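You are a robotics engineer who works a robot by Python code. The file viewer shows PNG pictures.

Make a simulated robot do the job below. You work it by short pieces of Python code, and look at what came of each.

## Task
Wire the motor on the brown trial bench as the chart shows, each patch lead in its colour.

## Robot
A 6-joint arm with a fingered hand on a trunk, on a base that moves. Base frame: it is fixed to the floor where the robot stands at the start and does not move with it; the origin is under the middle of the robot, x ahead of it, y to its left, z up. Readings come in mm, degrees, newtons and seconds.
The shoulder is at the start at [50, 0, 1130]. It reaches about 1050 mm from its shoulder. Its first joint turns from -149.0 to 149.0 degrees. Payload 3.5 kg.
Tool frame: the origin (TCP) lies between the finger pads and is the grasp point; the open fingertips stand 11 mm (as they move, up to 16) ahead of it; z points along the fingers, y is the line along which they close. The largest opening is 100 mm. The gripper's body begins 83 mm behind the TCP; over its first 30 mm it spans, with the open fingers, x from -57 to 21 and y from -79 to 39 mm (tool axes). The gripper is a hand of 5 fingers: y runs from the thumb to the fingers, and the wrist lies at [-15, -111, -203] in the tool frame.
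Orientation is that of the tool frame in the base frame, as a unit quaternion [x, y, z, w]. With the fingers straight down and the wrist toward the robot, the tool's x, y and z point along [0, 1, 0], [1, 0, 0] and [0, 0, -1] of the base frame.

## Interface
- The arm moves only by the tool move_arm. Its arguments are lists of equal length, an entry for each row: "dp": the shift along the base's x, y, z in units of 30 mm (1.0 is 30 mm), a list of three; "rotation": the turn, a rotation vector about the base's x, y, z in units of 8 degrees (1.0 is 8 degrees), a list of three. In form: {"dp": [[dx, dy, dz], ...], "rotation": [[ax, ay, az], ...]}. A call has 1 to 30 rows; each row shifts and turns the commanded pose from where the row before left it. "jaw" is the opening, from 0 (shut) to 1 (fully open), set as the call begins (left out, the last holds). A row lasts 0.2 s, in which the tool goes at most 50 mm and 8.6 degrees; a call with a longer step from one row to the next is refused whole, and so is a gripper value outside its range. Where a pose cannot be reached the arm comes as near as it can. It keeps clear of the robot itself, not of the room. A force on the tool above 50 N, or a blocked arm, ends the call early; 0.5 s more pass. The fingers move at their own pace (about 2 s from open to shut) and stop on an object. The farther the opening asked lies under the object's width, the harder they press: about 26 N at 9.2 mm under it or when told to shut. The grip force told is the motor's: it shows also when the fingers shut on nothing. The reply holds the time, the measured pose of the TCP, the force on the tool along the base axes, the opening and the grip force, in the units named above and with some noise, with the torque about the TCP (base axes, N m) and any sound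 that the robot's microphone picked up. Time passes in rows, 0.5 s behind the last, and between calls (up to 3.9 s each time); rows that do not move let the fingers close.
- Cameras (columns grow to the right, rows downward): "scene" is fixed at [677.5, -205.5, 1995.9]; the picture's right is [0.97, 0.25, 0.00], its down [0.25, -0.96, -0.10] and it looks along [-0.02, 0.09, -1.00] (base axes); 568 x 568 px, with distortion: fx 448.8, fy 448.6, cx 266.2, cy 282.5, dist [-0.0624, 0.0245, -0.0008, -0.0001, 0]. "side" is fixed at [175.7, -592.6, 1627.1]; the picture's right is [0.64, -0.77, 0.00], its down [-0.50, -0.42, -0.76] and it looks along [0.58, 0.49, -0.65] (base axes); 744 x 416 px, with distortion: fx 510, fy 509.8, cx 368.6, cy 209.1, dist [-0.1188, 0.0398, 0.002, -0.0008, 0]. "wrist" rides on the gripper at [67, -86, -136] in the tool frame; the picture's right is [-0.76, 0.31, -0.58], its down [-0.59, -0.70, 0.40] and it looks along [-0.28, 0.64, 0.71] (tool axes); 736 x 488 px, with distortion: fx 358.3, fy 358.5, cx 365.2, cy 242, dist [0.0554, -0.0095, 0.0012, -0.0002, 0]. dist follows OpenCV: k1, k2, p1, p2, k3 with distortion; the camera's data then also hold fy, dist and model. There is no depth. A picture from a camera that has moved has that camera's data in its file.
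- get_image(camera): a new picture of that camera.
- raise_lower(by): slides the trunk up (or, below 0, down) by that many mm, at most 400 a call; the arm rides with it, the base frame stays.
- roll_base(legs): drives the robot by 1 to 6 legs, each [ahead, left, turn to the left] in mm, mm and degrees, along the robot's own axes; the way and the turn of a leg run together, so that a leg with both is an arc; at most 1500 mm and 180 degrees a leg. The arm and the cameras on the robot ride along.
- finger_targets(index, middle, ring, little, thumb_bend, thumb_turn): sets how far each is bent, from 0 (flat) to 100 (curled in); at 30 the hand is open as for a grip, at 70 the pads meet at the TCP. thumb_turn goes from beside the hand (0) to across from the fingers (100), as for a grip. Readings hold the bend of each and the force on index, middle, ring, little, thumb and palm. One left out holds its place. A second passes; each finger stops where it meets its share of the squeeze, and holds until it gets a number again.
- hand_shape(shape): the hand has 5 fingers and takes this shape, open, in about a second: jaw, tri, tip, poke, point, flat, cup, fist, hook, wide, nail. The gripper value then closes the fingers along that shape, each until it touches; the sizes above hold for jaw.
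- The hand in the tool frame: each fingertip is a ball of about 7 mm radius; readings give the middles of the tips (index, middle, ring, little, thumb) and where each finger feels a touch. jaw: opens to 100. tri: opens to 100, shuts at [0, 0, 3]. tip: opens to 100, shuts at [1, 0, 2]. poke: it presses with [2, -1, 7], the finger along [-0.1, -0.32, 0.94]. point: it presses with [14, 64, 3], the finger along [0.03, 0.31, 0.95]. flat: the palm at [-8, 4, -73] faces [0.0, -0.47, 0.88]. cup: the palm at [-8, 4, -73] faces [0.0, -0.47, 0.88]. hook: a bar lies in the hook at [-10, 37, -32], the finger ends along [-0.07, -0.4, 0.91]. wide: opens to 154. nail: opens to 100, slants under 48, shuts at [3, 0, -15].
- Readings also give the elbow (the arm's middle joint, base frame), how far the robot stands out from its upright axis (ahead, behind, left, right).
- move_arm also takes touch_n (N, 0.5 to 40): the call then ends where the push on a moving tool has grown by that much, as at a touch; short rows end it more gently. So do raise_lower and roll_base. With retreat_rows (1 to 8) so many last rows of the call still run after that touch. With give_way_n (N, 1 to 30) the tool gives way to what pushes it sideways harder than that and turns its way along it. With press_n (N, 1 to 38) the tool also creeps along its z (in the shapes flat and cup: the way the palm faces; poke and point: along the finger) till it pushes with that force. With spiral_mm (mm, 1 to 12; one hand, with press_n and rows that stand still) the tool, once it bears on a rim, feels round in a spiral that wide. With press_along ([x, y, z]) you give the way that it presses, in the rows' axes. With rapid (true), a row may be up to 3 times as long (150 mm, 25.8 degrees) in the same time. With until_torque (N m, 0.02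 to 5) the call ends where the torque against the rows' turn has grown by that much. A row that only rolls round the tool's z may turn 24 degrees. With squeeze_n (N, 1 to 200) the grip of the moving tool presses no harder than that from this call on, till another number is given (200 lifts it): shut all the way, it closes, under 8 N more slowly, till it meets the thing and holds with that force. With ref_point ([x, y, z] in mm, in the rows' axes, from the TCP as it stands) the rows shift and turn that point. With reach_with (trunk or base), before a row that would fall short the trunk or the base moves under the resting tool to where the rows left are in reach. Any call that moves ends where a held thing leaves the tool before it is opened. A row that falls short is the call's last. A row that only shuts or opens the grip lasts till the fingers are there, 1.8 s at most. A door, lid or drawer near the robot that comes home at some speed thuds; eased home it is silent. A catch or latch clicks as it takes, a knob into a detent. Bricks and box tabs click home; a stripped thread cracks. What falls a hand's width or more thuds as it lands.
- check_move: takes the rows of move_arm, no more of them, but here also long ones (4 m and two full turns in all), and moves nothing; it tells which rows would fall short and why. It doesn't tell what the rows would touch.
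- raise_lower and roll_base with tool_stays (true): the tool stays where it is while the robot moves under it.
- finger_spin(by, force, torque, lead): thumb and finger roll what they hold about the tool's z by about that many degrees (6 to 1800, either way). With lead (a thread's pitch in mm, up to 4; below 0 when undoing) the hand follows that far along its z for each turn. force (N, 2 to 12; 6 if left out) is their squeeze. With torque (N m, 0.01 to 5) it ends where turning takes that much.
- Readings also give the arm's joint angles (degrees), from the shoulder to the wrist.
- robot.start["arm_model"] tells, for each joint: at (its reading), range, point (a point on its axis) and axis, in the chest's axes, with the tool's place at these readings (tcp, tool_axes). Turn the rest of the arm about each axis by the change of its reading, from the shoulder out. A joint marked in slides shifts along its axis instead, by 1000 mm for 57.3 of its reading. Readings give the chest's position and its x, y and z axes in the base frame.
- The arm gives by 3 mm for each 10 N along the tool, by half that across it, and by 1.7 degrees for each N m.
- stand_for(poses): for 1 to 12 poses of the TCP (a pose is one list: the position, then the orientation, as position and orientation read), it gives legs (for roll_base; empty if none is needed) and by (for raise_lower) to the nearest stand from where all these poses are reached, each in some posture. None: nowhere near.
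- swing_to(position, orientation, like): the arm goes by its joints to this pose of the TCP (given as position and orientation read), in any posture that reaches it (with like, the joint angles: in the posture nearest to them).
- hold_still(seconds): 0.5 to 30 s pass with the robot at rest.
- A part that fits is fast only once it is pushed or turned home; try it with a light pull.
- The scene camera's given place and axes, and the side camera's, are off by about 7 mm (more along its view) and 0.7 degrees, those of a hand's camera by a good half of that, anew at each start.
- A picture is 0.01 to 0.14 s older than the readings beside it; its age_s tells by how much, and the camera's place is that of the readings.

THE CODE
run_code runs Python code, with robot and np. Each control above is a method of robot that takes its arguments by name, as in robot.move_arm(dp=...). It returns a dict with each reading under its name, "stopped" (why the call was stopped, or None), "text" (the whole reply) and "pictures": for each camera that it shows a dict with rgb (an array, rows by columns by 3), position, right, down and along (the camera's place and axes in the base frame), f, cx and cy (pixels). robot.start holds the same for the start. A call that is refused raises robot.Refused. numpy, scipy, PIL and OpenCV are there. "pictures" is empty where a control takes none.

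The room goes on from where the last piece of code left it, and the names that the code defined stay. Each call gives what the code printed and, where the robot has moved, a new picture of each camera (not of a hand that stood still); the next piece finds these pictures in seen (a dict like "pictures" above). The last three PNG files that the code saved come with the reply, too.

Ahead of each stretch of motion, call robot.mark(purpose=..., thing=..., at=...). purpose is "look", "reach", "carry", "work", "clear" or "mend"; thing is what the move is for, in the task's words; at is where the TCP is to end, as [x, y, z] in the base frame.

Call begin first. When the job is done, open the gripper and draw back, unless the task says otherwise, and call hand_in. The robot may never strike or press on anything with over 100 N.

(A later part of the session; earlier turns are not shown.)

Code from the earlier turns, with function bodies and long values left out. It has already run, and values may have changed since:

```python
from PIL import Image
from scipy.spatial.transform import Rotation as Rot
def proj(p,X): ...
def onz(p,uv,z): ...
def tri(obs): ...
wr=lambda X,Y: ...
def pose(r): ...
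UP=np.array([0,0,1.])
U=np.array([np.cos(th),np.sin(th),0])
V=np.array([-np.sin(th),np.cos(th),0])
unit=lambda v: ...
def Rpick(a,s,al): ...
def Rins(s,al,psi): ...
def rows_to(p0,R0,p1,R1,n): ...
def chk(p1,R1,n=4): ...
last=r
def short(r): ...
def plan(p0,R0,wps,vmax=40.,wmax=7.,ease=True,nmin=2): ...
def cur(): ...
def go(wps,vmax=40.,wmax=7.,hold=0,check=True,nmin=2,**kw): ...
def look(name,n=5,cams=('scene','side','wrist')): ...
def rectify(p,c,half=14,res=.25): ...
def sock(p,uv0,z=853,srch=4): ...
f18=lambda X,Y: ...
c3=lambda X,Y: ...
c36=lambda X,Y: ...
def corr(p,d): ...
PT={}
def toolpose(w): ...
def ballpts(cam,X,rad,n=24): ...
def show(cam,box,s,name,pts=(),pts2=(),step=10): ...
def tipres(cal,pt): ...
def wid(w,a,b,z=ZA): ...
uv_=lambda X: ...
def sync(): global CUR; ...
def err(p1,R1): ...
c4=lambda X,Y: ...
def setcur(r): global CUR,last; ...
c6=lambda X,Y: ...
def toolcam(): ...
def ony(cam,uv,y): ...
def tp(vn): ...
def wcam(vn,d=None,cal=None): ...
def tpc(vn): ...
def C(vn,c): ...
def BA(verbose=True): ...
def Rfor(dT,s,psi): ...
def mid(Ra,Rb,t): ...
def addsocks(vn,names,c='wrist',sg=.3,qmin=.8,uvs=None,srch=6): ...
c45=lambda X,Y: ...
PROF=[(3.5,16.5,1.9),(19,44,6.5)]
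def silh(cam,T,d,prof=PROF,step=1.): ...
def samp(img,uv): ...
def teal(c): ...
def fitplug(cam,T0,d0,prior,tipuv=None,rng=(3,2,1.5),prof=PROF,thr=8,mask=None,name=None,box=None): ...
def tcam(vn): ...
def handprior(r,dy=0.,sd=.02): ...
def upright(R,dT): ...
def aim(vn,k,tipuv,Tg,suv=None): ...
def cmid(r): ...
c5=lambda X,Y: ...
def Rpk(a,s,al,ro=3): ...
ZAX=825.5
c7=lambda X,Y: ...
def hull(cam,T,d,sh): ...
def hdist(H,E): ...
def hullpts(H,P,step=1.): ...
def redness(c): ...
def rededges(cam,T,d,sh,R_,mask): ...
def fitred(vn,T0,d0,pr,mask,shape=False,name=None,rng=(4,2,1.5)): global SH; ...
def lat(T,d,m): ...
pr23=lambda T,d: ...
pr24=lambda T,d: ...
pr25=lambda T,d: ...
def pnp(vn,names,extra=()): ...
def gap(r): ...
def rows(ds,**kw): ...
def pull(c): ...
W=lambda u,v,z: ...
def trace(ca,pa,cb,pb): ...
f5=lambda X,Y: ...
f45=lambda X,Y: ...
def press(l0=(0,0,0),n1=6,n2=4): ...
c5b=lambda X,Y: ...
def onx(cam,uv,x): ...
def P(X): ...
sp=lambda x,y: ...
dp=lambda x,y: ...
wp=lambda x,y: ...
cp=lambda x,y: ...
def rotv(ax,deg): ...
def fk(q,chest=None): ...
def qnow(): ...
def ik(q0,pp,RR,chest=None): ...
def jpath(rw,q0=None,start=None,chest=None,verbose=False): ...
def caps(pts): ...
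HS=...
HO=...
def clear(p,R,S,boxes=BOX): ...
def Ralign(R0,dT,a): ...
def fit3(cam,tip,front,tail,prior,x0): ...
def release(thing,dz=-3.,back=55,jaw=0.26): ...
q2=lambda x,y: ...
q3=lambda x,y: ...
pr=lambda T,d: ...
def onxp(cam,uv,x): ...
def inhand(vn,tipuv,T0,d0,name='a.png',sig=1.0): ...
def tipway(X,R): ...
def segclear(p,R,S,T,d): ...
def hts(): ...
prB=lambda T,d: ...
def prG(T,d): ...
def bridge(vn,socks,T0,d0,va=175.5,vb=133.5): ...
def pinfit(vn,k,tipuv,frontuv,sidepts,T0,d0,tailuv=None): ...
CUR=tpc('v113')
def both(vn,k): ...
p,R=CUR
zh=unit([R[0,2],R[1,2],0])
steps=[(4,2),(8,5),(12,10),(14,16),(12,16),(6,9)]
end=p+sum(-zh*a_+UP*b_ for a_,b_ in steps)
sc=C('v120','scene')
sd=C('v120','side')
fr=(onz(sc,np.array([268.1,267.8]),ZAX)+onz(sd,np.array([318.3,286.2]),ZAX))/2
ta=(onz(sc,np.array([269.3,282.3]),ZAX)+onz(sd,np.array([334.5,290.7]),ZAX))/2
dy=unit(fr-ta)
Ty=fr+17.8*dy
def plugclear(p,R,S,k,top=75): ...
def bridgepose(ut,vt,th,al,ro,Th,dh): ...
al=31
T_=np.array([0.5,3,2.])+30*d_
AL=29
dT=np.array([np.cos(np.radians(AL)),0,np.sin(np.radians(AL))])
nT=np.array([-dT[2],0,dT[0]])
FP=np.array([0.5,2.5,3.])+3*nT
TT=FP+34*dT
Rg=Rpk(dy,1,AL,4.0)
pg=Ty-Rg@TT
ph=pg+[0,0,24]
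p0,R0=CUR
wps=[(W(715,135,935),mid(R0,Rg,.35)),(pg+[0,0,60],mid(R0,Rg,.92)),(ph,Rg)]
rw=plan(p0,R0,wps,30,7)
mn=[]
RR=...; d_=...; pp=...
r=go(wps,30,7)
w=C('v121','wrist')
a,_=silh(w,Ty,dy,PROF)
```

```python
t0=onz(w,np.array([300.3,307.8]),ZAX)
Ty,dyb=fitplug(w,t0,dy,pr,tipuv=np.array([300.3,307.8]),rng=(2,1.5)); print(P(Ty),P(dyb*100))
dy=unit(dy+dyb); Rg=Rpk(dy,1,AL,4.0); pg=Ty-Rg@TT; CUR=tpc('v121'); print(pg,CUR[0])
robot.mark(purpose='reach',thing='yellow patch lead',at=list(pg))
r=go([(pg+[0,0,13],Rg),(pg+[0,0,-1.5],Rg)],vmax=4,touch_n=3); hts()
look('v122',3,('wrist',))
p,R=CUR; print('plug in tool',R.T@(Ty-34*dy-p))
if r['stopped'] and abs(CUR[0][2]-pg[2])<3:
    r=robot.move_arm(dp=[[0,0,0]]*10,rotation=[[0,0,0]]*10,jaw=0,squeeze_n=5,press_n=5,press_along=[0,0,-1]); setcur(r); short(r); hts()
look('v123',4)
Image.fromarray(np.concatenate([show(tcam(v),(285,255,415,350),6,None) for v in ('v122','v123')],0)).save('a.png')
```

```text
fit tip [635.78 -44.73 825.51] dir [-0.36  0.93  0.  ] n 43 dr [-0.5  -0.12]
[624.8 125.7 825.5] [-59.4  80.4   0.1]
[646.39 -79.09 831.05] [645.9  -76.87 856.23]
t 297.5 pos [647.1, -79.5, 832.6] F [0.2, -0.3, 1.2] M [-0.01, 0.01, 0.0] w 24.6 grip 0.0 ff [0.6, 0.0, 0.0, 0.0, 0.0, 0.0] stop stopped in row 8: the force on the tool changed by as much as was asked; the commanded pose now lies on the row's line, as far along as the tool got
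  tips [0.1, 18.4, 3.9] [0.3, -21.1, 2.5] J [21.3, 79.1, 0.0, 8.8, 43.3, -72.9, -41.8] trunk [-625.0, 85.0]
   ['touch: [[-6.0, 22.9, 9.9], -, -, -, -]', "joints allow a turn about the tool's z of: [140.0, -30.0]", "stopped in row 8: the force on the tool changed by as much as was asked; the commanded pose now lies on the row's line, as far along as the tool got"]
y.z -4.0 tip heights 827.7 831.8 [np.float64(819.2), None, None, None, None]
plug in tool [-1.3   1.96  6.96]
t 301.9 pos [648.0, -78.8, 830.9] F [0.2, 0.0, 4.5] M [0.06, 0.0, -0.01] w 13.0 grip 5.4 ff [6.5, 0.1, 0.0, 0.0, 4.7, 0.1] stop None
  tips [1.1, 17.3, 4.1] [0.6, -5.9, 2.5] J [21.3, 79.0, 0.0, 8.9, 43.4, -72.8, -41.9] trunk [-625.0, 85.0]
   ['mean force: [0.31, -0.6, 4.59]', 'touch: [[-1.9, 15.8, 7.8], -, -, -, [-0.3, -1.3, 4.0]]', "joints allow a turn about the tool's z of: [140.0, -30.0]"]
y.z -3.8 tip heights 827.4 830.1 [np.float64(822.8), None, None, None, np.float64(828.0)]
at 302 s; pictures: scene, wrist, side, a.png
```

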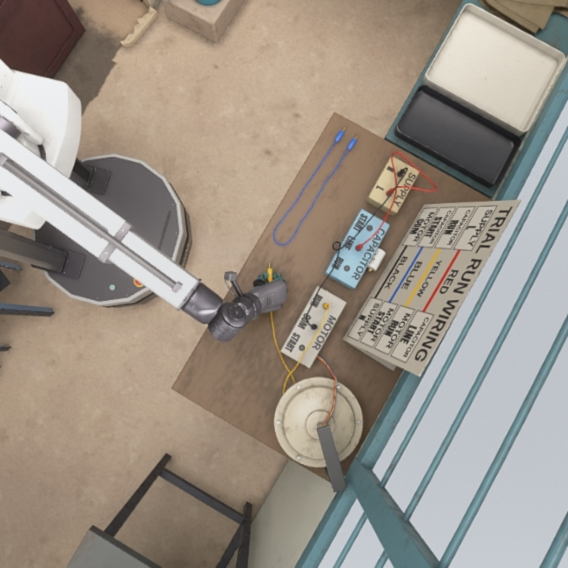

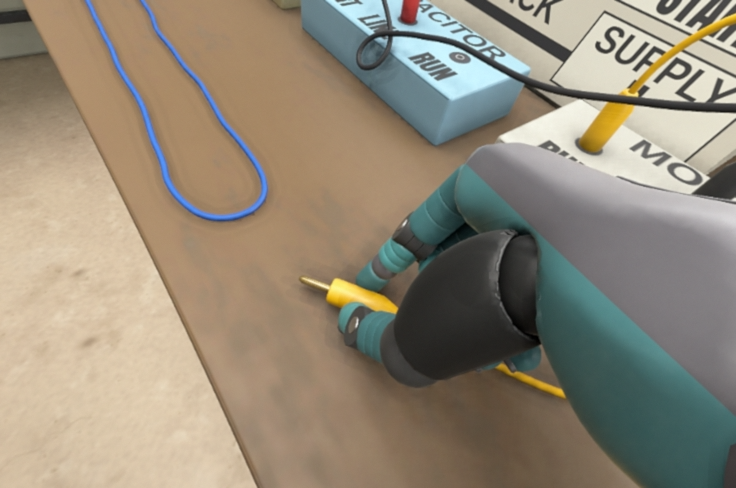

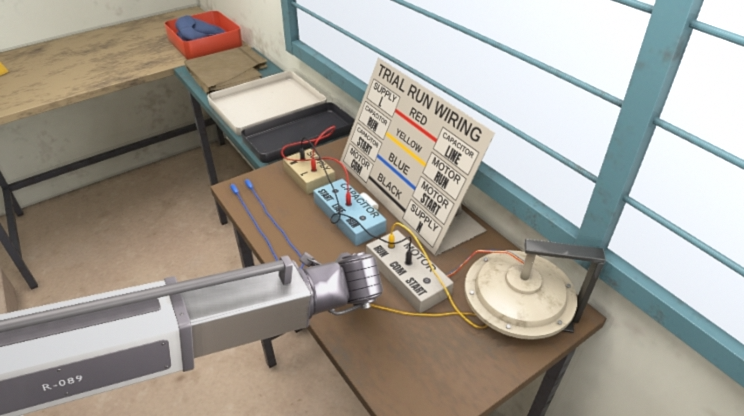

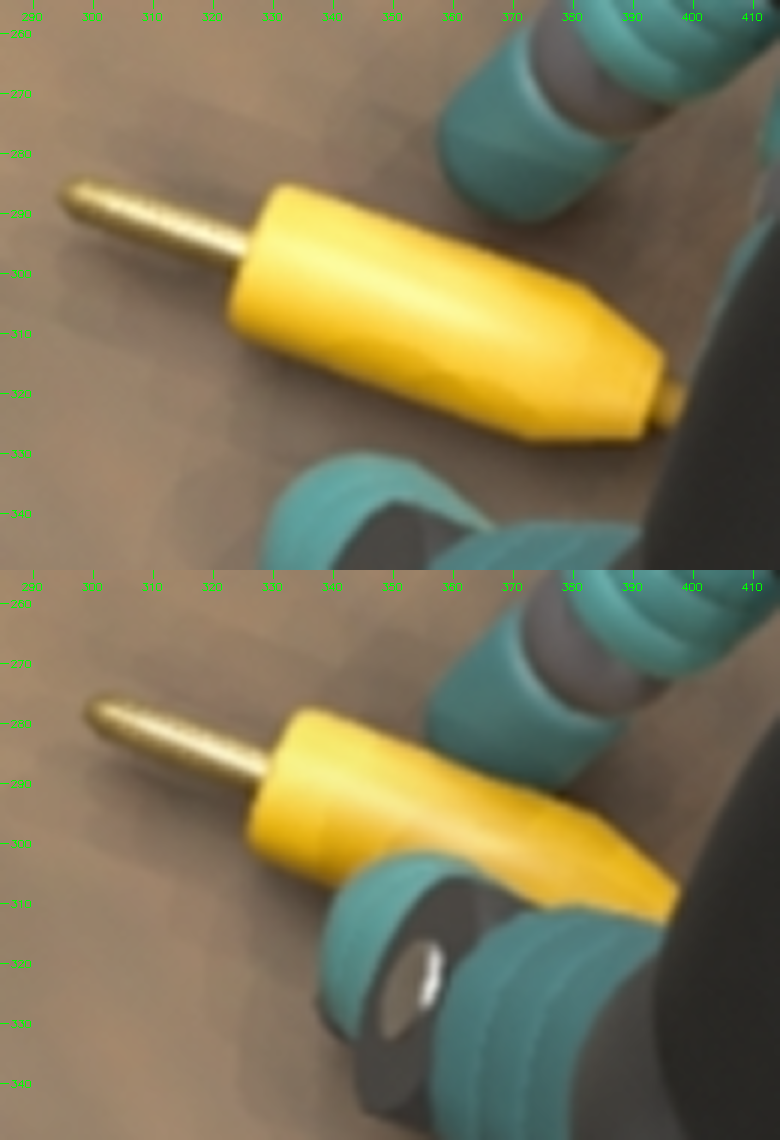

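```python
Th,dh=inhand('v123',(298.3,277.8),TT+[0,3,0],dT,name=None)
dh=unit(dh*.5+CUR[1].T@dy*.5); print(dh)
def sim(wps,S=HS,v=22,wv=6,plugs=('MR','MC','CL'),show_=False):
    p0,R0=CUR; rw=plan(p0,R0,wps,v,wv); jpath(rw); pp,RR=p0,R0; mn=[]
    for d_,r_ in zip(rw['dp'],rw['rotation']):
        pp=pp+np.array(d_)*30; RR=Rot.from_rotvec(np.array(r_)*8,degrees=True).as_matrix()@RR
        mn.append(np.r_[clear(pp,RR,S)[[0,1,2,6]],[plugclear(pp,RR,S,k) for k in plugs]])
        if show_: print('tip',P(pp+RR@Th),'tail',P(pp+RR@(Th-53*dh)),mn[-1].round())
    print('min supply,cap,motor,bench,',plugs,np.min(mn,0).round(1))
pb,Rb=bridgepose(786.5,181.5,10,29,-12,Th,dh)
p0,R0=CUR
wps=[(p0+[0,0,10],R0),tipway(W(690,150,850),mid(R0,Rb,.5)),tipway(W(745,172,874),mid(R0,Rb,.95)),(pb+[0,0,8],Rb)]
sim(wps,v=18,wv=5,show_=True)
```

```text
fit tip [28.49  7.06 23.31] dir [0.89 0.   0.45] n 37 dr [-0.42 -0.05]
index tip s 33.1 y 10.3 out -4.8
thumb tip s 34.3 y -12.9 out -6.0
index touch s 34.1 y 8.8 out -0.1
thumb touch s 34.4 y -8.3 out -4.3
alpha 26.806702556338053
[ 0.88 -0.    0.47]
rows 13 min|J6| 27.8 max step [1.8 0.8 1.  7.3 5.1 9.5] slide 5.5 8.9 end [  9.  81.   8.  13. -28.  13.]
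tip [629.4 129.  834. ] tail [660.3  85.9 833. ] [303. 104.  61.  12. 103.  92. 195.]
tip [635.4 131.2 839.5] tail [662.9  85.9 839.5] [304. 103.  67.  18. 104.  98. 195.]
tip [647.1 135.4 842.7] tail [670.9  88.  843.6] [302.  98.  62.  22.  97.  96. 190.]
tip [662.1 140.5 844.8] tail [681.8  91.4 846.6] [296.  91.  53.  24.  87.  91. 183.]
tip [677.8 145.9 847.1] tail [693.4  95.3 849.5] [288.  83.  43.  26.  76.  85. 176.]
tip [691.8 150.6 850.6] tail [703.1  98.9 853.6] [282.  79.  37.  30.  67.  81. 170.]
tip [703.8 155.9 856.6] tail [710.8 103.4 860.1] [275.  71.  35.  36.  61.  79. 163.]
tip [715.4 161.8 863.9] tail [718.  109.  867.7] [268.  62.  37.  43.  58.  79. 153.]
tip [727.7 167.4 870.4] tail [725.9 114.5 874.4] [260.  53.  36.  50.  52.  79. 144.]
tip [742.  171.5 873.8] tail [735.8 119.  877.9] [254.  45.  29.  53.  45.  76. 135.]
tip [757.7 175.1 873.5] tail [749.9 122.9 877.5] [248.  36.  21.  53.  33.  68. 125.]
tip [776.4 179.4 871.2] tail [767.6 127.3 875.1] [243.  25.  18.  50.  21.  56. 113.]
tip [786.5 181.5 869.1] tail [777.3 129.5 873.1] [240.  22.  18.  48.  17.  50. 108.]
min supply,cap,motor,bench, ('MR', 'MC', 'CL') [240.3  21.5  17.9  11.8  17.   50.2 108. ]
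at 302 s; pictures: none, as the robot has not moved
```

```python
Th=Th+np.array([0.6,-1.3,-1.5])
pb,Rb=bridgepose(786.5,181.5,10,29,-12,Th,dh)
wps=[(p0+[0,0,10],R0),tipway(W(690,150,850),mid(R0,Rb,.5)),tipway(W(745,172,874),mid(R0,Rb,.95)),(pb+[0,0,8],Rb)]
robot.mark(purpose='carry',thing='yellow patch lead',at=list(pb+[0,0,8]))
r=go(wps,18,5,squeeze_n=14); hts()
look('v124',5)
w=C('v124','wrist'); a,_=silh(tcam('v124'),Th,dh,PROF)
show(w,(250,220,450,390),5,'a.png',a,[proj(w,W(u,v,859.5)) for u in range(767,853,3) for v in (133.5,175.5)])
```

```text
t 305.0 pos [785.2, -63.0, 875.3] F [1.0, 0.5, 2.7] M [-0.01, -0.03, 0.01] w 0.0 grip 12.7 ff [0.0, 0.0, 0.0, 0.1, 0.1, 0.1] stop None
  tips [1.0, 8.9, 1.8] [1.4, -0.1, 2.3] J [9.3, 80.5, 0.0, 7.9, 14.2, -28.0, 11.5] trunk [-625.0, 85.0]
   ["joints allow a turn about the tool's z of: [150.0, 0.0]"]
y.z 11.8 tip heights 876.2 874.1 []
at 305 s; pictures: scene, wrist, side, a.png
```

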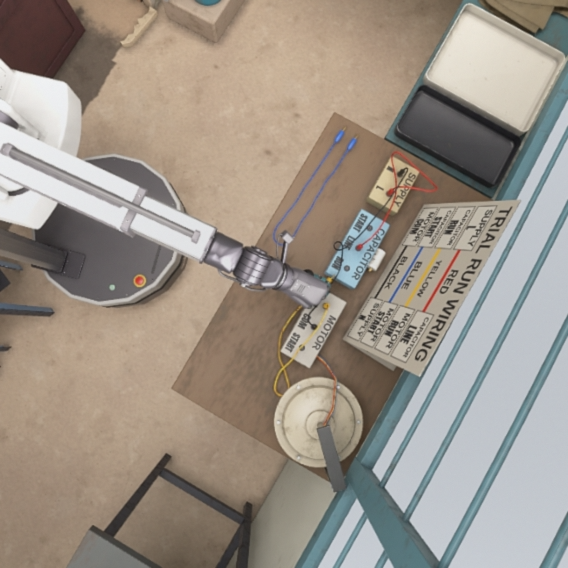

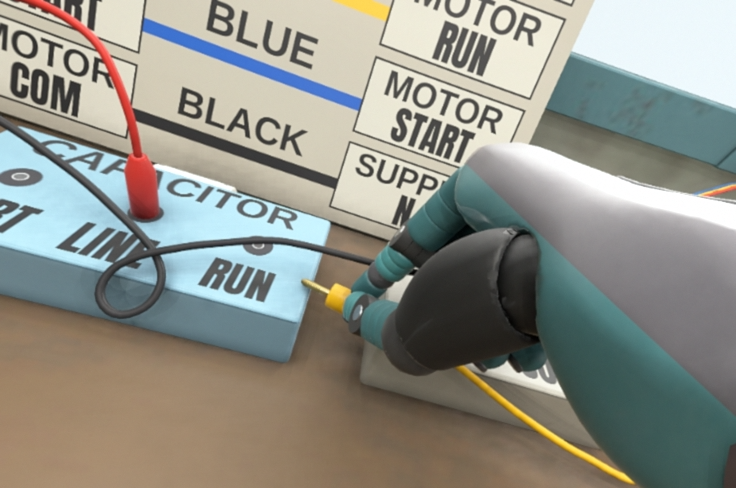

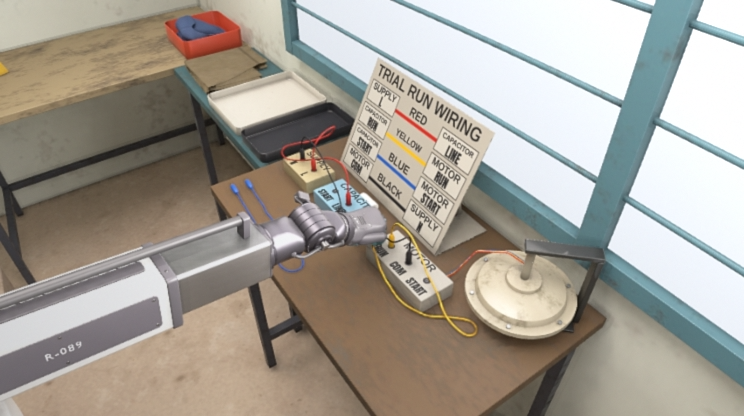

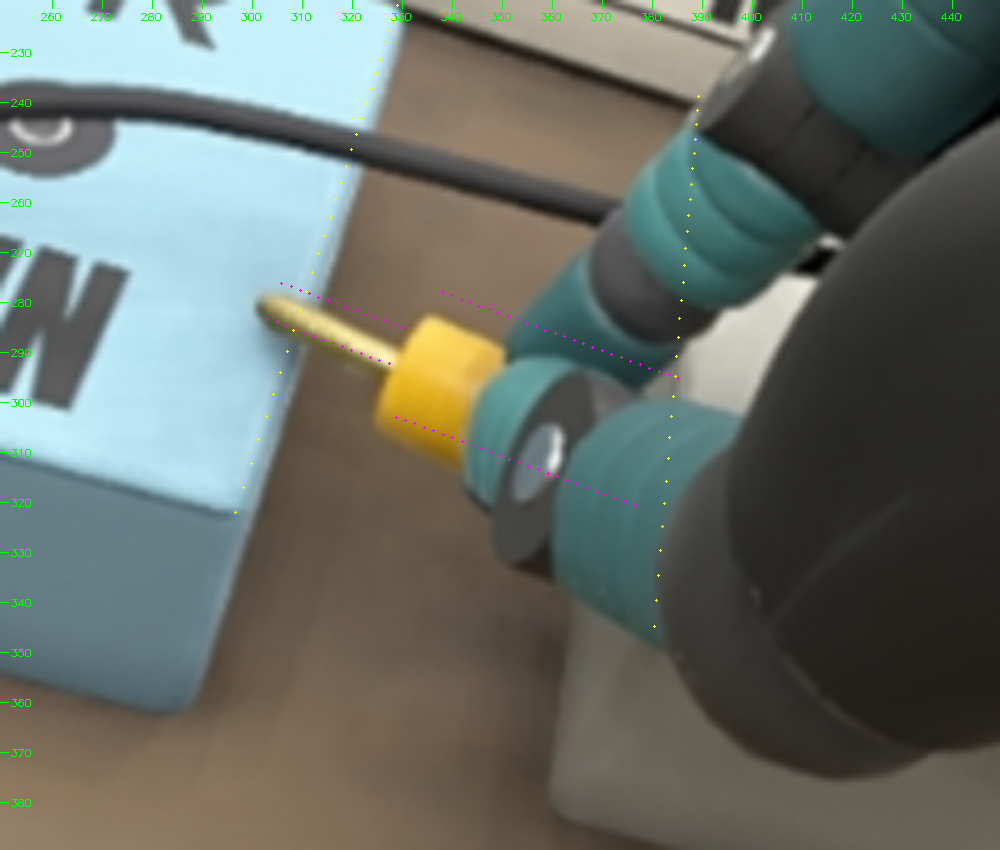

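```python
print(last['text'])
pnp('v124',['CS'],extra=[])
w=C('v124','wrist')
t0=onz(w,np.array([301.,279.8]),861.3); f0=onz(w,np.array([329.5,293.5]),862.6); print(P(t0),P(f0),np.linalg.norm(t0-f0))
for uv in ((297,321.5),(308,289),(320,250)): print('cap edge',P(onz(w,np.array(uv,float),859.5)))
Tb,db,T_,d_=bridge('v124',['CS'],t0,unit(t0-f0))
print(P(Tb),P(db*100),'tail',P(Tb-48*db))
sd=C('v124','side'); c=proj(sd,Tb); show(sd,(c[0]-30,c[1]-40,c[0]+130,c[1]+110),6,'b.png',[c])
sc=C('v124','scene'); c=proj(sc,Tb); show(sc,(c[0]-65,c[1]-25,c[0]+35,c[1]+125),7,'c.png',[c])
```

```text
clock: 305.0
position: [785.2, -63.0, 875.3]
orientation: [0.807, 0.546, 0.225, -0.026]
ft_force: [1.0, 0.5, 2.7]
moment: [-0.01, -0.03, 0.01]
gripper_width: 0.0
finger_force: 12.7
shape: tip
bend: [68.0, 100.0, 100.0, 100.0, 70.0, 100.0]
finger forces: [0.0, 0.0, 0.0, 0.1, 0.1, 0.1]
fingertips: [[1.0, 8.9, 1.8], [-7.8, -13.7, -47.8], [-23.0, -19.1, -55.0], [-32.2, -17.0, -62.0], [1.4, -0.1, 2.3]]
joint angles: [9.3, 80.5, 0.0, 7.9, 14.2, -28.0, 11.5]
elbow: [515.4, -72.7, 1046.4]
joints allow a turn about the tool's z of: [150.0, 0.0]
trunk travel left (down, up): [-625.0, 85.0]
robot x, y, heading: [-35.5, 13.2, -0.1]
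stands out: [844.0, 332.0, 310.0, 310.0]
chest position: [-37.7, 8.7, 1129.9]
chest axes: [[1.0, 0.0001, 0.0007], [-0.0001, 1.0, -0.0005], [-0.0007, 0.0005, 1.0]]
CS [ 4.22 -1.48] 0.34
pose fix [0. 0. 0. 0. 0. 0.]
[791.9 179.9 861.3] [786.9 163.7 862.6] 17.00595881103812
cap edge [767.3 175.3 859.5]
cap edge [788.7 175.  859.5]
cap edge [820.6 175.2 859.5]
CS [ 4.22 -1.48] 0.34
pose fix [0. 0. 0. 0. 0. 0.]
fit tip [811.55 -35.71 861.12] dir [ 0.5   0.86 -0.06] n 41 dr [-0.12 -0.11]
tcp [784.84 -63.06 875.64] tip [791.9 181.1 861.1] [26.21  9.81 29.82] [0.88 0.09 0.47] axis rel 11.48510285867073 s 36.046279208072605 y 7.063778267068049
[791.9 181.1 861.1] [25.4 96.5 -6.2] tail [779.7 134.8 864.1]
at 305 s; pictures: a.png, b.png, c.png
```

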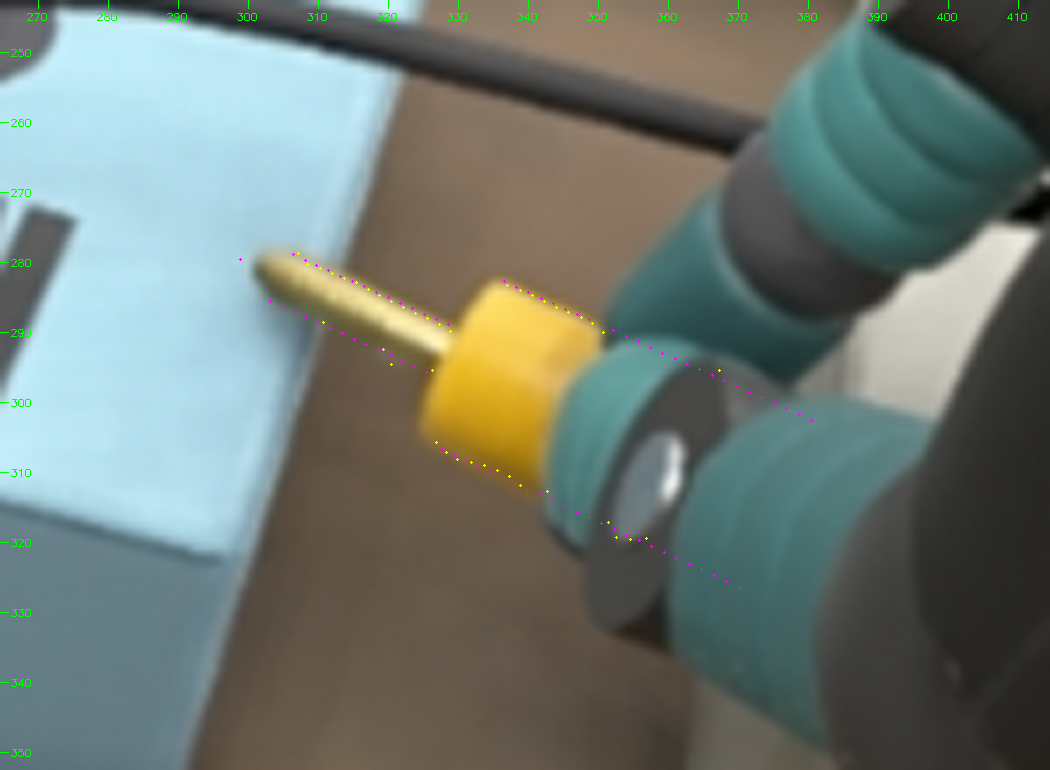

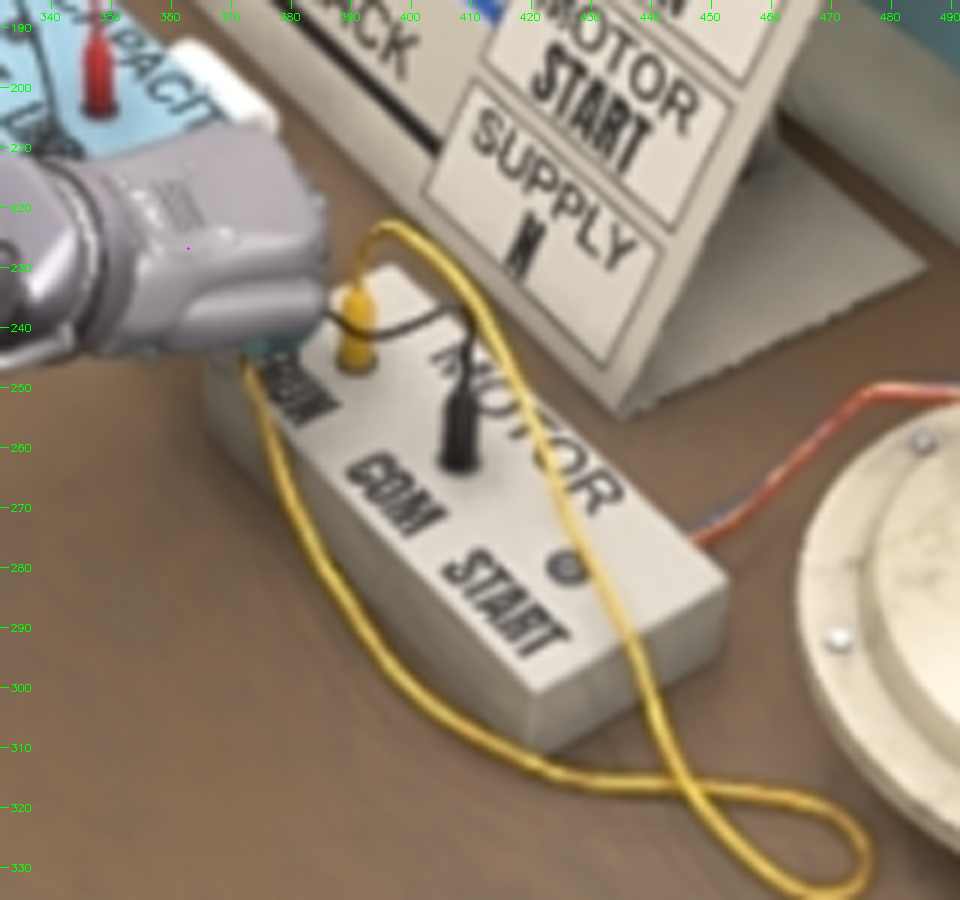

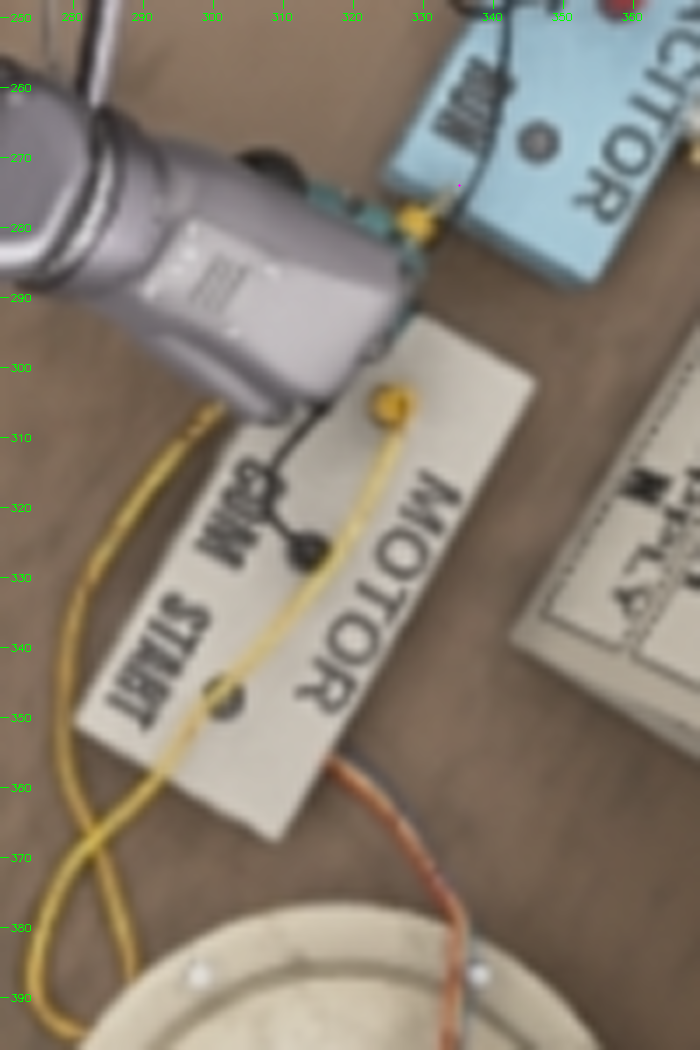

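```python
Tb=Tb-db*1.1
p,R=tpc('v124'); CUR=(p,R)
dG=np.array([np.cos(np.radians(29)),0,np.sin(np.radians(29))]); nG=np.array([-dG[2],0,dG[0]])
Rn=Ralign(R,dG,db)
def gpose(rel,s=34.,y=3.): return Tb-Rn@(np.array([0.5,y,3.])+rel*nG+s*dG)
print(plugclear(gpose(-1),Rn,HO,'MR'),clear(gpose(-1),Rn,HO)[1:3],gpose(-1)-p)
robot.mark(purpose='mend',thing='yellow patch lead',at=list(gpose(-1)))
rw=plan(p,R,[(gpose(10.5),mid(R,Rn,.8)),(gpose(1.5),Rn)],4.5,2.5)
r=robot.move_arm(dp=[[0,0,0]]+rw['dp'],rotation=[[0,0,0]]+rw['rotation'],jaw=0.24,touch_n=4); setcur(r); short(r)
look('v125',4)
Tb,db,T_,d_=bridge('v125',['CR','CS'],Tb,db)
```

```text
8.883868347942467 [16.95  6.07] [  5.41  -2.92 -11.51]
t 307.3 pos [790.6, -65.7, 865.2] F [-0.7, 0.0, 0.7] M [-0.03, 0.01, 0.02] w 27.7 grip 0.1 ff [0.0, 0.1, 0.1, 0.0, 0.0, 0.0] stop None
  tips [0.5, 18.3, 2.9] [-0.1, -20.1, 3.5] J [8.6, 79.4, 0.0, 8.0, 7.7, -25.4, 21.7] trunk [-625.0, 85.0]
   ["joints allow a turn about the tool's z of: [160.0, 0.0]"]
CR [ 0.6  -1.14] 0.94
CS [7.8  6.81] 0.32
pose fix [-0.4   0.23 -0.31 -0.02  0.03  0.03]
fit tip [811.84 -38.08 860.52] dir [ 0.74  0.54 -0.39] n 31 dr [-0.02  0.04]
tcp [789.86 -65.75 865.1 ] tip [792.8 178.9 860.5] [29.12  4.53 20.02] [0.56 0.3  0.78] axis rel -13.37903172157929 s 30.468417495579267 y -4.93017530258341
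at 308 s; pictures: scene, wrist, side, a.png
```

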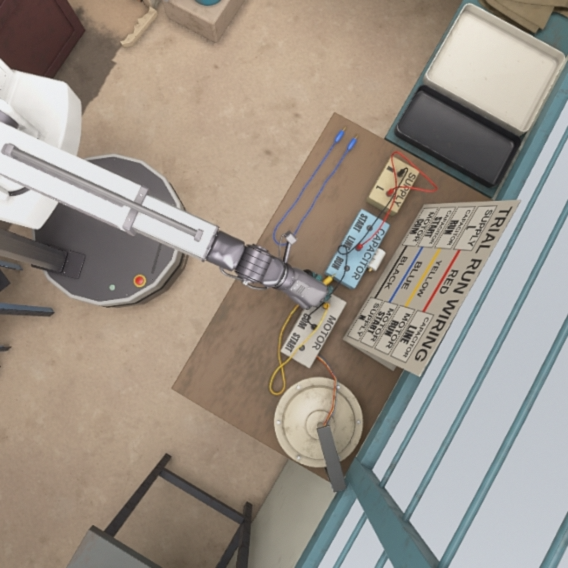

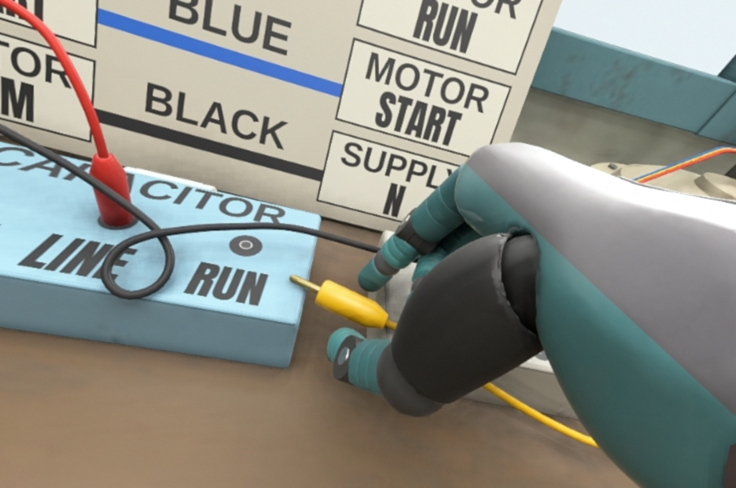

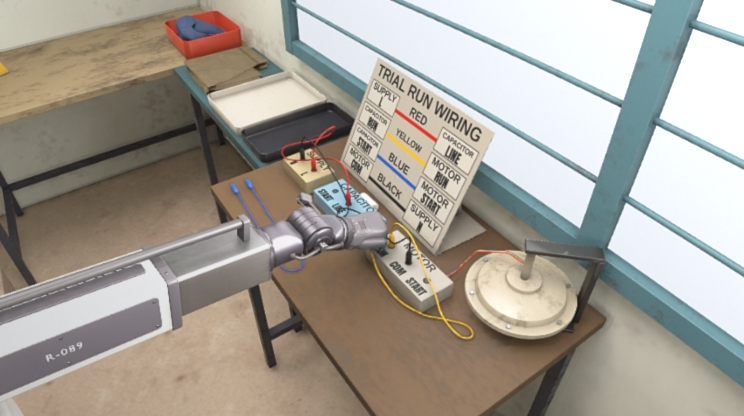

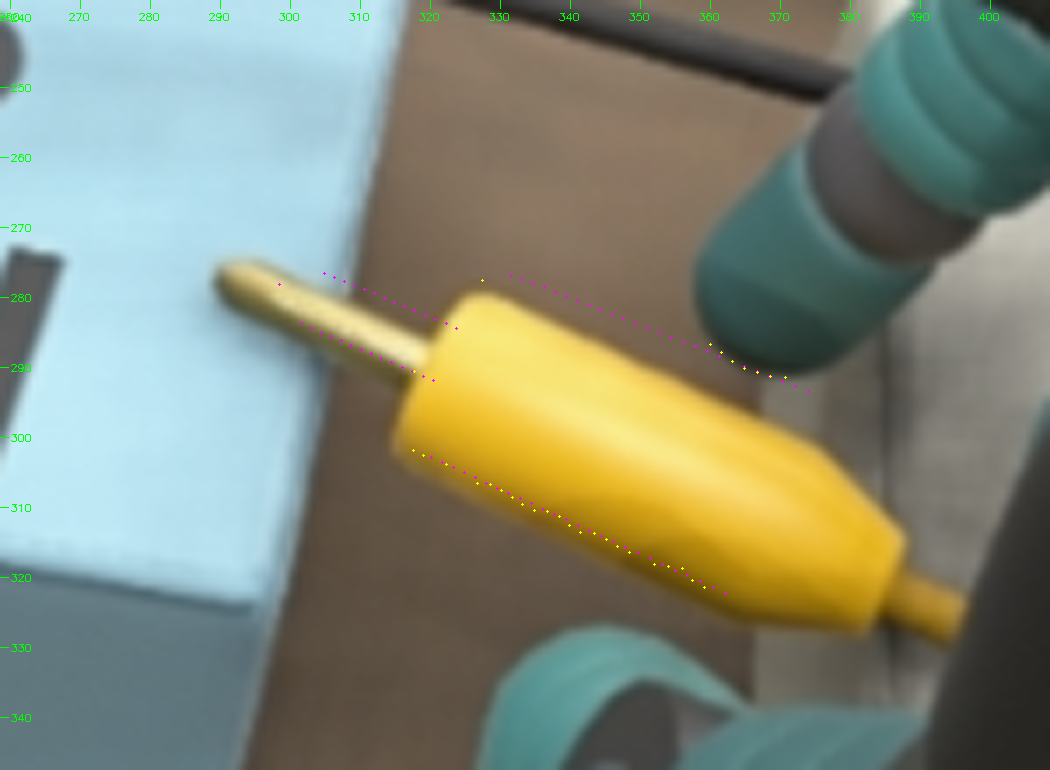

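```python
w=C('v125','wrist'); p,R=tpc('v125')
def prG(T,d,va=175.,vb=133.5):
    s1=(T@V-va)/(d@V); s2=(T@V-vb)/(d@V); r2=np.interp(s2,[44,53,54],[6.4,3.5,2.])
    return np.r_[(T[2]-(s1-2)*d[2]-861.4)/.3,(T[2]-s2*d[2]-859.5-r2)/.6]
t0=onz(w,np.array([289.3,277.]),861.3); t1=onz(w,np.array([385,321.]),862.); print(P(t0),P(t1),np.linalg.norm(t0-t1))
Tb,db=fit3(w,np.array([289.3,277.]),np.array([321,290.3]),np.array([385,321.]),prG,np.r_[t0,unit(t0-t1)])
Tb,db=fitplug(w,Tb,db,prG,tipuv=np.array([289.3,277.]),rng=(1.5,1.2),name='a.png')
T_=R.T@(Tb-p); d_=R.T@db; n_=unit(np.cross(d_,[0,1,0])); s_=(T_-[0.5,0,3])@d_
print('tip',P(Tb),P(db*100),T_,d_,'rel',(T_-[0.5,0,3])@n_,'s',s_,'y',(T_-s_*d_)[1])
```

```text
[791.6 183.2 861.3] [775.3 134.9 862. ] 51.03324505867361
res [-0.8 -1.  -0.1  0.5  1.6  0.4 -0.  -0.3  0.1]
fit tip [812.17 -33.68 861.17] dir [ 0.58  0.82 -0.03] n 71 dr [-0.06 -0.13]
tip [792.  183.2 861.2] [33.9 94.  -3.4] [33.17  2.83 20.81] [0.88 0.09 0.47] rel 0.08084493433027559 s 37.30821136267242 y -0.6520008308697367
at 308 s; pictures: a.png
```

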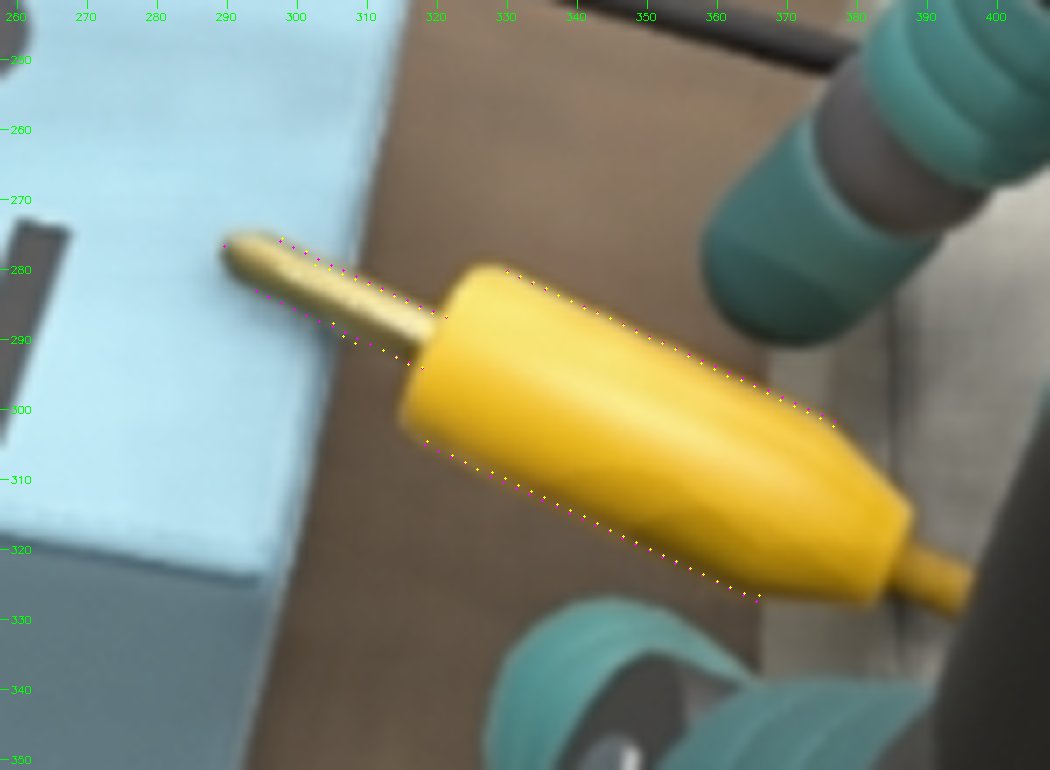

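```python
CUR=(p,R); Rn=Ralign(R,unit([d_[0],0.015,d_[2]]),db); dG=Rn.T@db; nG=unit(np.cross(dG,[0,1,0]))
pg=Tb-Rn@(np.array([0.5,2.6,3.])-0.2*nG+35*dG); print(pg-p,plugclear(pg,Rn,HO,'MR'),clear(pg,Rn,HO)[1:3])
robot.mark(purpose='mend',thing='yellow patch lead',at=list(pg))
r=go([(pg,Rn)],3,2.5)
look('v126',4)
pnp('v126',['CR']); w=C('v126','wrist'); p,R=tpc('v126')
Tb,db=fitplug(w,Tb,db,prG,tipuv=proj(w,Tb),rng=(2,1.2),name='a.png')
T_=R.T@(Tb-p); d_=R.T@db; n_=unit(np.cross(d_,[0,1,0])); s_=(T_-[0.5,0,3])@d_
print('tip',P(Tb),P(db*100),T_,d_,'rel',(T_-[0.5,0,3])@n_,'s',s_,'y',(T_-s_*d_)[1])
```

```text
[-1.38  3.7  -1.06] 11.858698255912799 [13.13  7.68]
t 308.5 pos [787.9, -61.5, 863.8] F [1.6, 0.6, 0.4] M [-0.03, -0.01, -0.04] w 27.7 grip 0.1 ff [0.0, 0.1, 0.0, 0.0, 0.0, 0.1] stop None
  tips [0.5, 18.3, 2.9] [-0.1, -20.1, 3.5] J [7.1, 78.9, 0.0, 7.7, -2.2, -23.9, 34.7] trunk [-625.0, 85.0]
   ["joints allow a turn about the tool's z of: [150.0, 0.0]"]
CR [1.12 1.53] 0.94
pose fix [ 0.59  0.49  0.41  0.03 -0.03 -0.01]
fit tip [811.92 -33.57 861.16] dir [ 0.57  0.82 -0.04] n 64 dr [-0.08 -0.12]
tip [791.7 183.2 861.2] [33.4 94.2 -3.5] [30.43  3.09 19.78] [0.88 0.01 0.48] rel 0.3693698952336032 s 34.3403747247802 y 2.752944860445416
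at 309 s; pictures: scene, wrist, side, a.png
```

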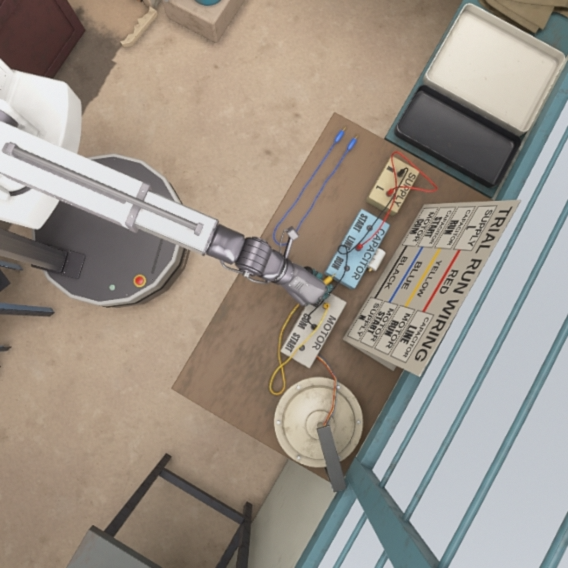

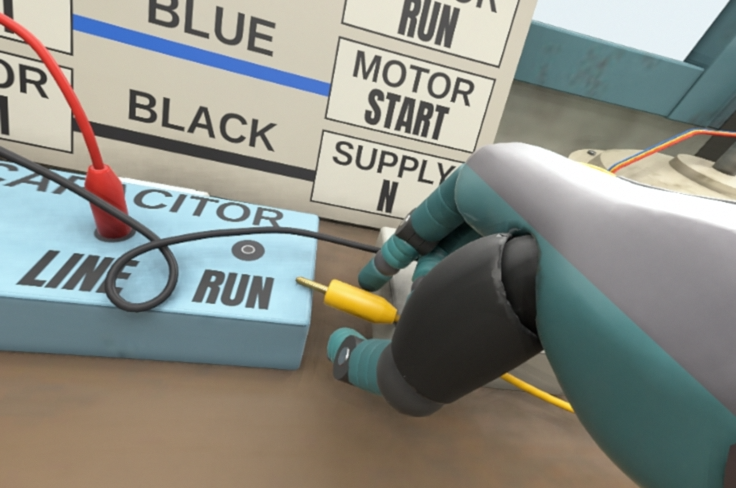

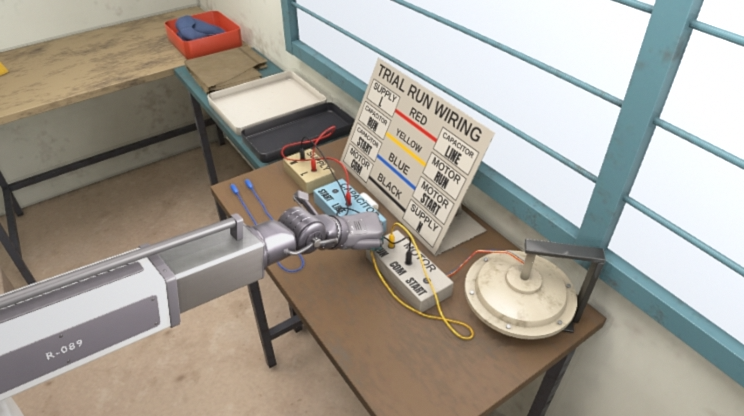

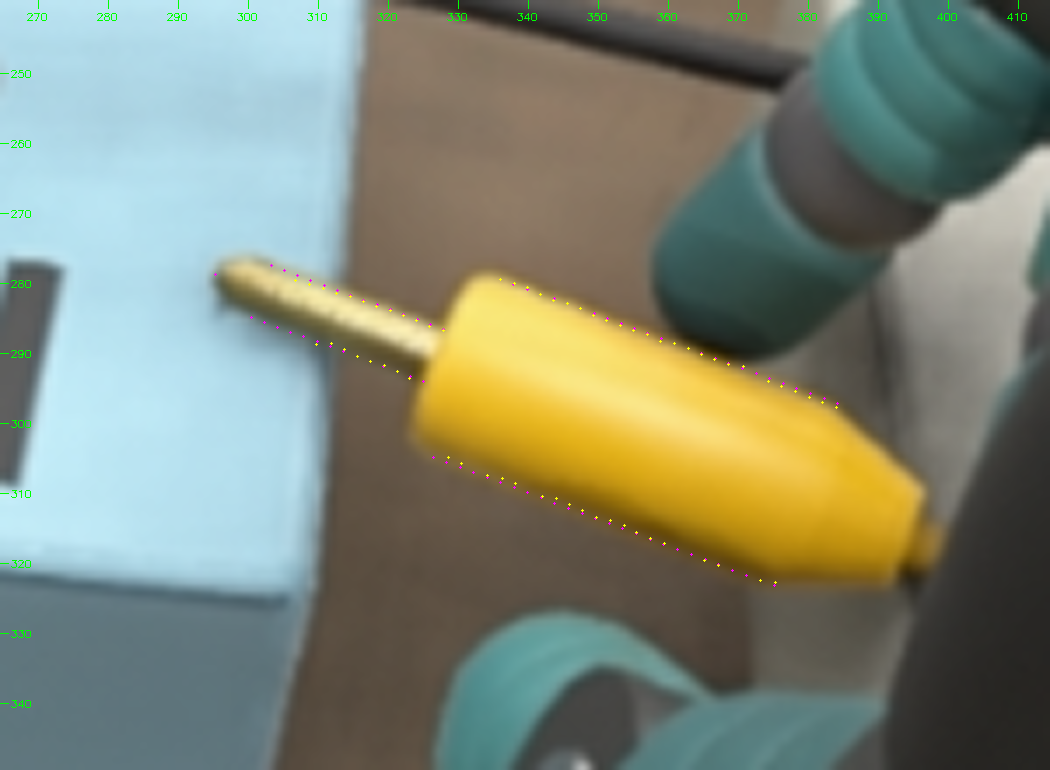

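```python
robot.mark(purpose='mend',thing='yellow patch lead',at=list(CUR[0]))
r=rows([R@n_*0.7]+[[0,0,0]]*4,jaw=0,squeeze_n=24); hts()
look('v127',4)
Th,dh=inhand('v127',(296,279.5),T_-.7*n_,d_,name='a.png'); n_=unit(np.cross(dh,[0,1,0])); print('axis rel',(Th-[0.5,0,3])@n_)
p0,R0=CUR
for psi in (45,50,55,60,80,90,100):
    Ri=Rfor(dh,1,psi); pi_=PT['CR']+[0,0,14]-Ri@Th
    wps=[(p0+[0,0,22]-U*4,R0),tipway(W(782,190,912),mid(R0,Ri,.45)),tipway(W(803,206,910),mid(R0,Ri,.9)),tipway(W(809.5,209,893),Ri),(pi_,Ri)]
    print(psi,'seated CL',plugclear(pi_-[0,0,37],Ri,HO,'CL').round(1),end=' '); sim(wps,v=22,wv=6.5)
```

```text
t 311.2 pos [789.0, -60.4, 863.8] F [0.1, 0.0, 0.0] M [0.01, -0.02, 0.0] w 8.1 grip 23.6 ff [23.2, 0.0, 0.0, 0.0, 22.5, 0.0] stop None
  tips [0.9, 13.4, 3.0] [0.0, -8.3, 3.3] J [7.1, 78.8, 0.0, 7.6, -2.2, -23.8, 34.7] trunk [-625.0, 85.0]
   ['mean force: [-0.04, -0.09, 0.1]', 'touch: [[1.7, 10.1, 2.4], -, -, -, [1.3, -3.0, 1.4]]', "joints allow a turn about the tool's z of: [150.0, 0.0]"]
y.z 12.1 tip heights 864.9 859.7 [np.float64(865.1), None, None, None, np.float64(863.0)]
fit tip [30.25  3.46 18.8 ] dir [ 0.88 -0.    0.48] n 43 dr [-0.27 -0.09]
index tip s 33.3 y 9.9 out 0.3
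thumb tip s 34.0 y -11.8 out 1.0
index touch s 32.9 y 6.6 out -0.6
thumb touch s 33.7 y -6.5 out -1.3
alpha 28.793052388098964
axis rel -0.48406732872998753
45 seated CL 3.8 rows 19 min|J6| 23.8 max step [1.  1.7 0.4 4.1 1.6 2.9] slide 7.1 9.8 end [ -7.  80.  10. -60. -28.  -4.]
min supply,cap,motor,bench, ('MR', 'MC', 'CL') [134.9  18.5  18.   46.8  17.1  59.6   7. ]
50 seated CL 6.7 rows 19 min|J6| 22.8 max step [0.9 1.7 0.3 3.9 1.4 3.5] slide 7.1 9.3 end [ -5.  80.   9. -54. -23. -12.]
min supply,cap,motor,bench, ('MR', 'MC', 'CL') [138.2  18.6  18.1  47.   17.1  59.6   8.7]
55 seated CL 10.0 rows 19 min|J6| 17.9 max step [0.8 1.7 0.3 3.4 1.7 4.4] slide 7.0 8.9 end [ -4.  80.   9. -44. -18. -24.]
min supply,cap,motor,bench, ('MR', 'MC', 'CL') [142.2  18.8  18.3  47.3  17.2  59.7  10.7]
60 seated CL 10.7 rows 20 min|J6| 14.0 max step [0.6 1.6 0.3 2.  1.8 5.8] slide 6.9 8.6 end [ -2.  80.   9. -26. -14. -43.]
min supply,cap,motor,bench, ('MR', 'MC', 'CL') [146.7  18.6  18.1  46.9  17.1  59.6  12.7]
80 seated CL 18.1 rows 21 min|J6| 17.9 max step [ 0.2  1.4  0.3  4.8  1.2 10.8] slide 6.6 8.5 end [   5.   80.    9.   54.  -23. -132.]
min supply,cap,motor,bench, ('MR', 'MC', 'CL') [163.8  18.8  18.4  47.4  17.2  59.7  20.1]
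90 seated CL 23.8 rows 22 min|J6| 18.1 max step [ 0.2  1.2  0.4  6.9  2.  12.7] slide 6.5 9.2 end [   8.   80.    9.   64.  -34. -145.]
min supply,cap,motor,bench, ('MR', 'MC', 'CL') [166.7  18.8  18.4  47.4  17.2  59.7  25.8]
100 seated CL 29.5 rows 23 min|J6| 18.0 max step [ 0.4  1.2  0.4  8.7  2.5 14.4] slide 6.5 10.3 end [  11.   80.   10.   68.  -46. -153.]
min supply,cap,motor,bench, ('MR', 'MC', 'CL') [170.5  18.9  18.5  47.5  17.2  59.7  31.9]
at 311 s; pictures: scene, wrist, side, a.png
```

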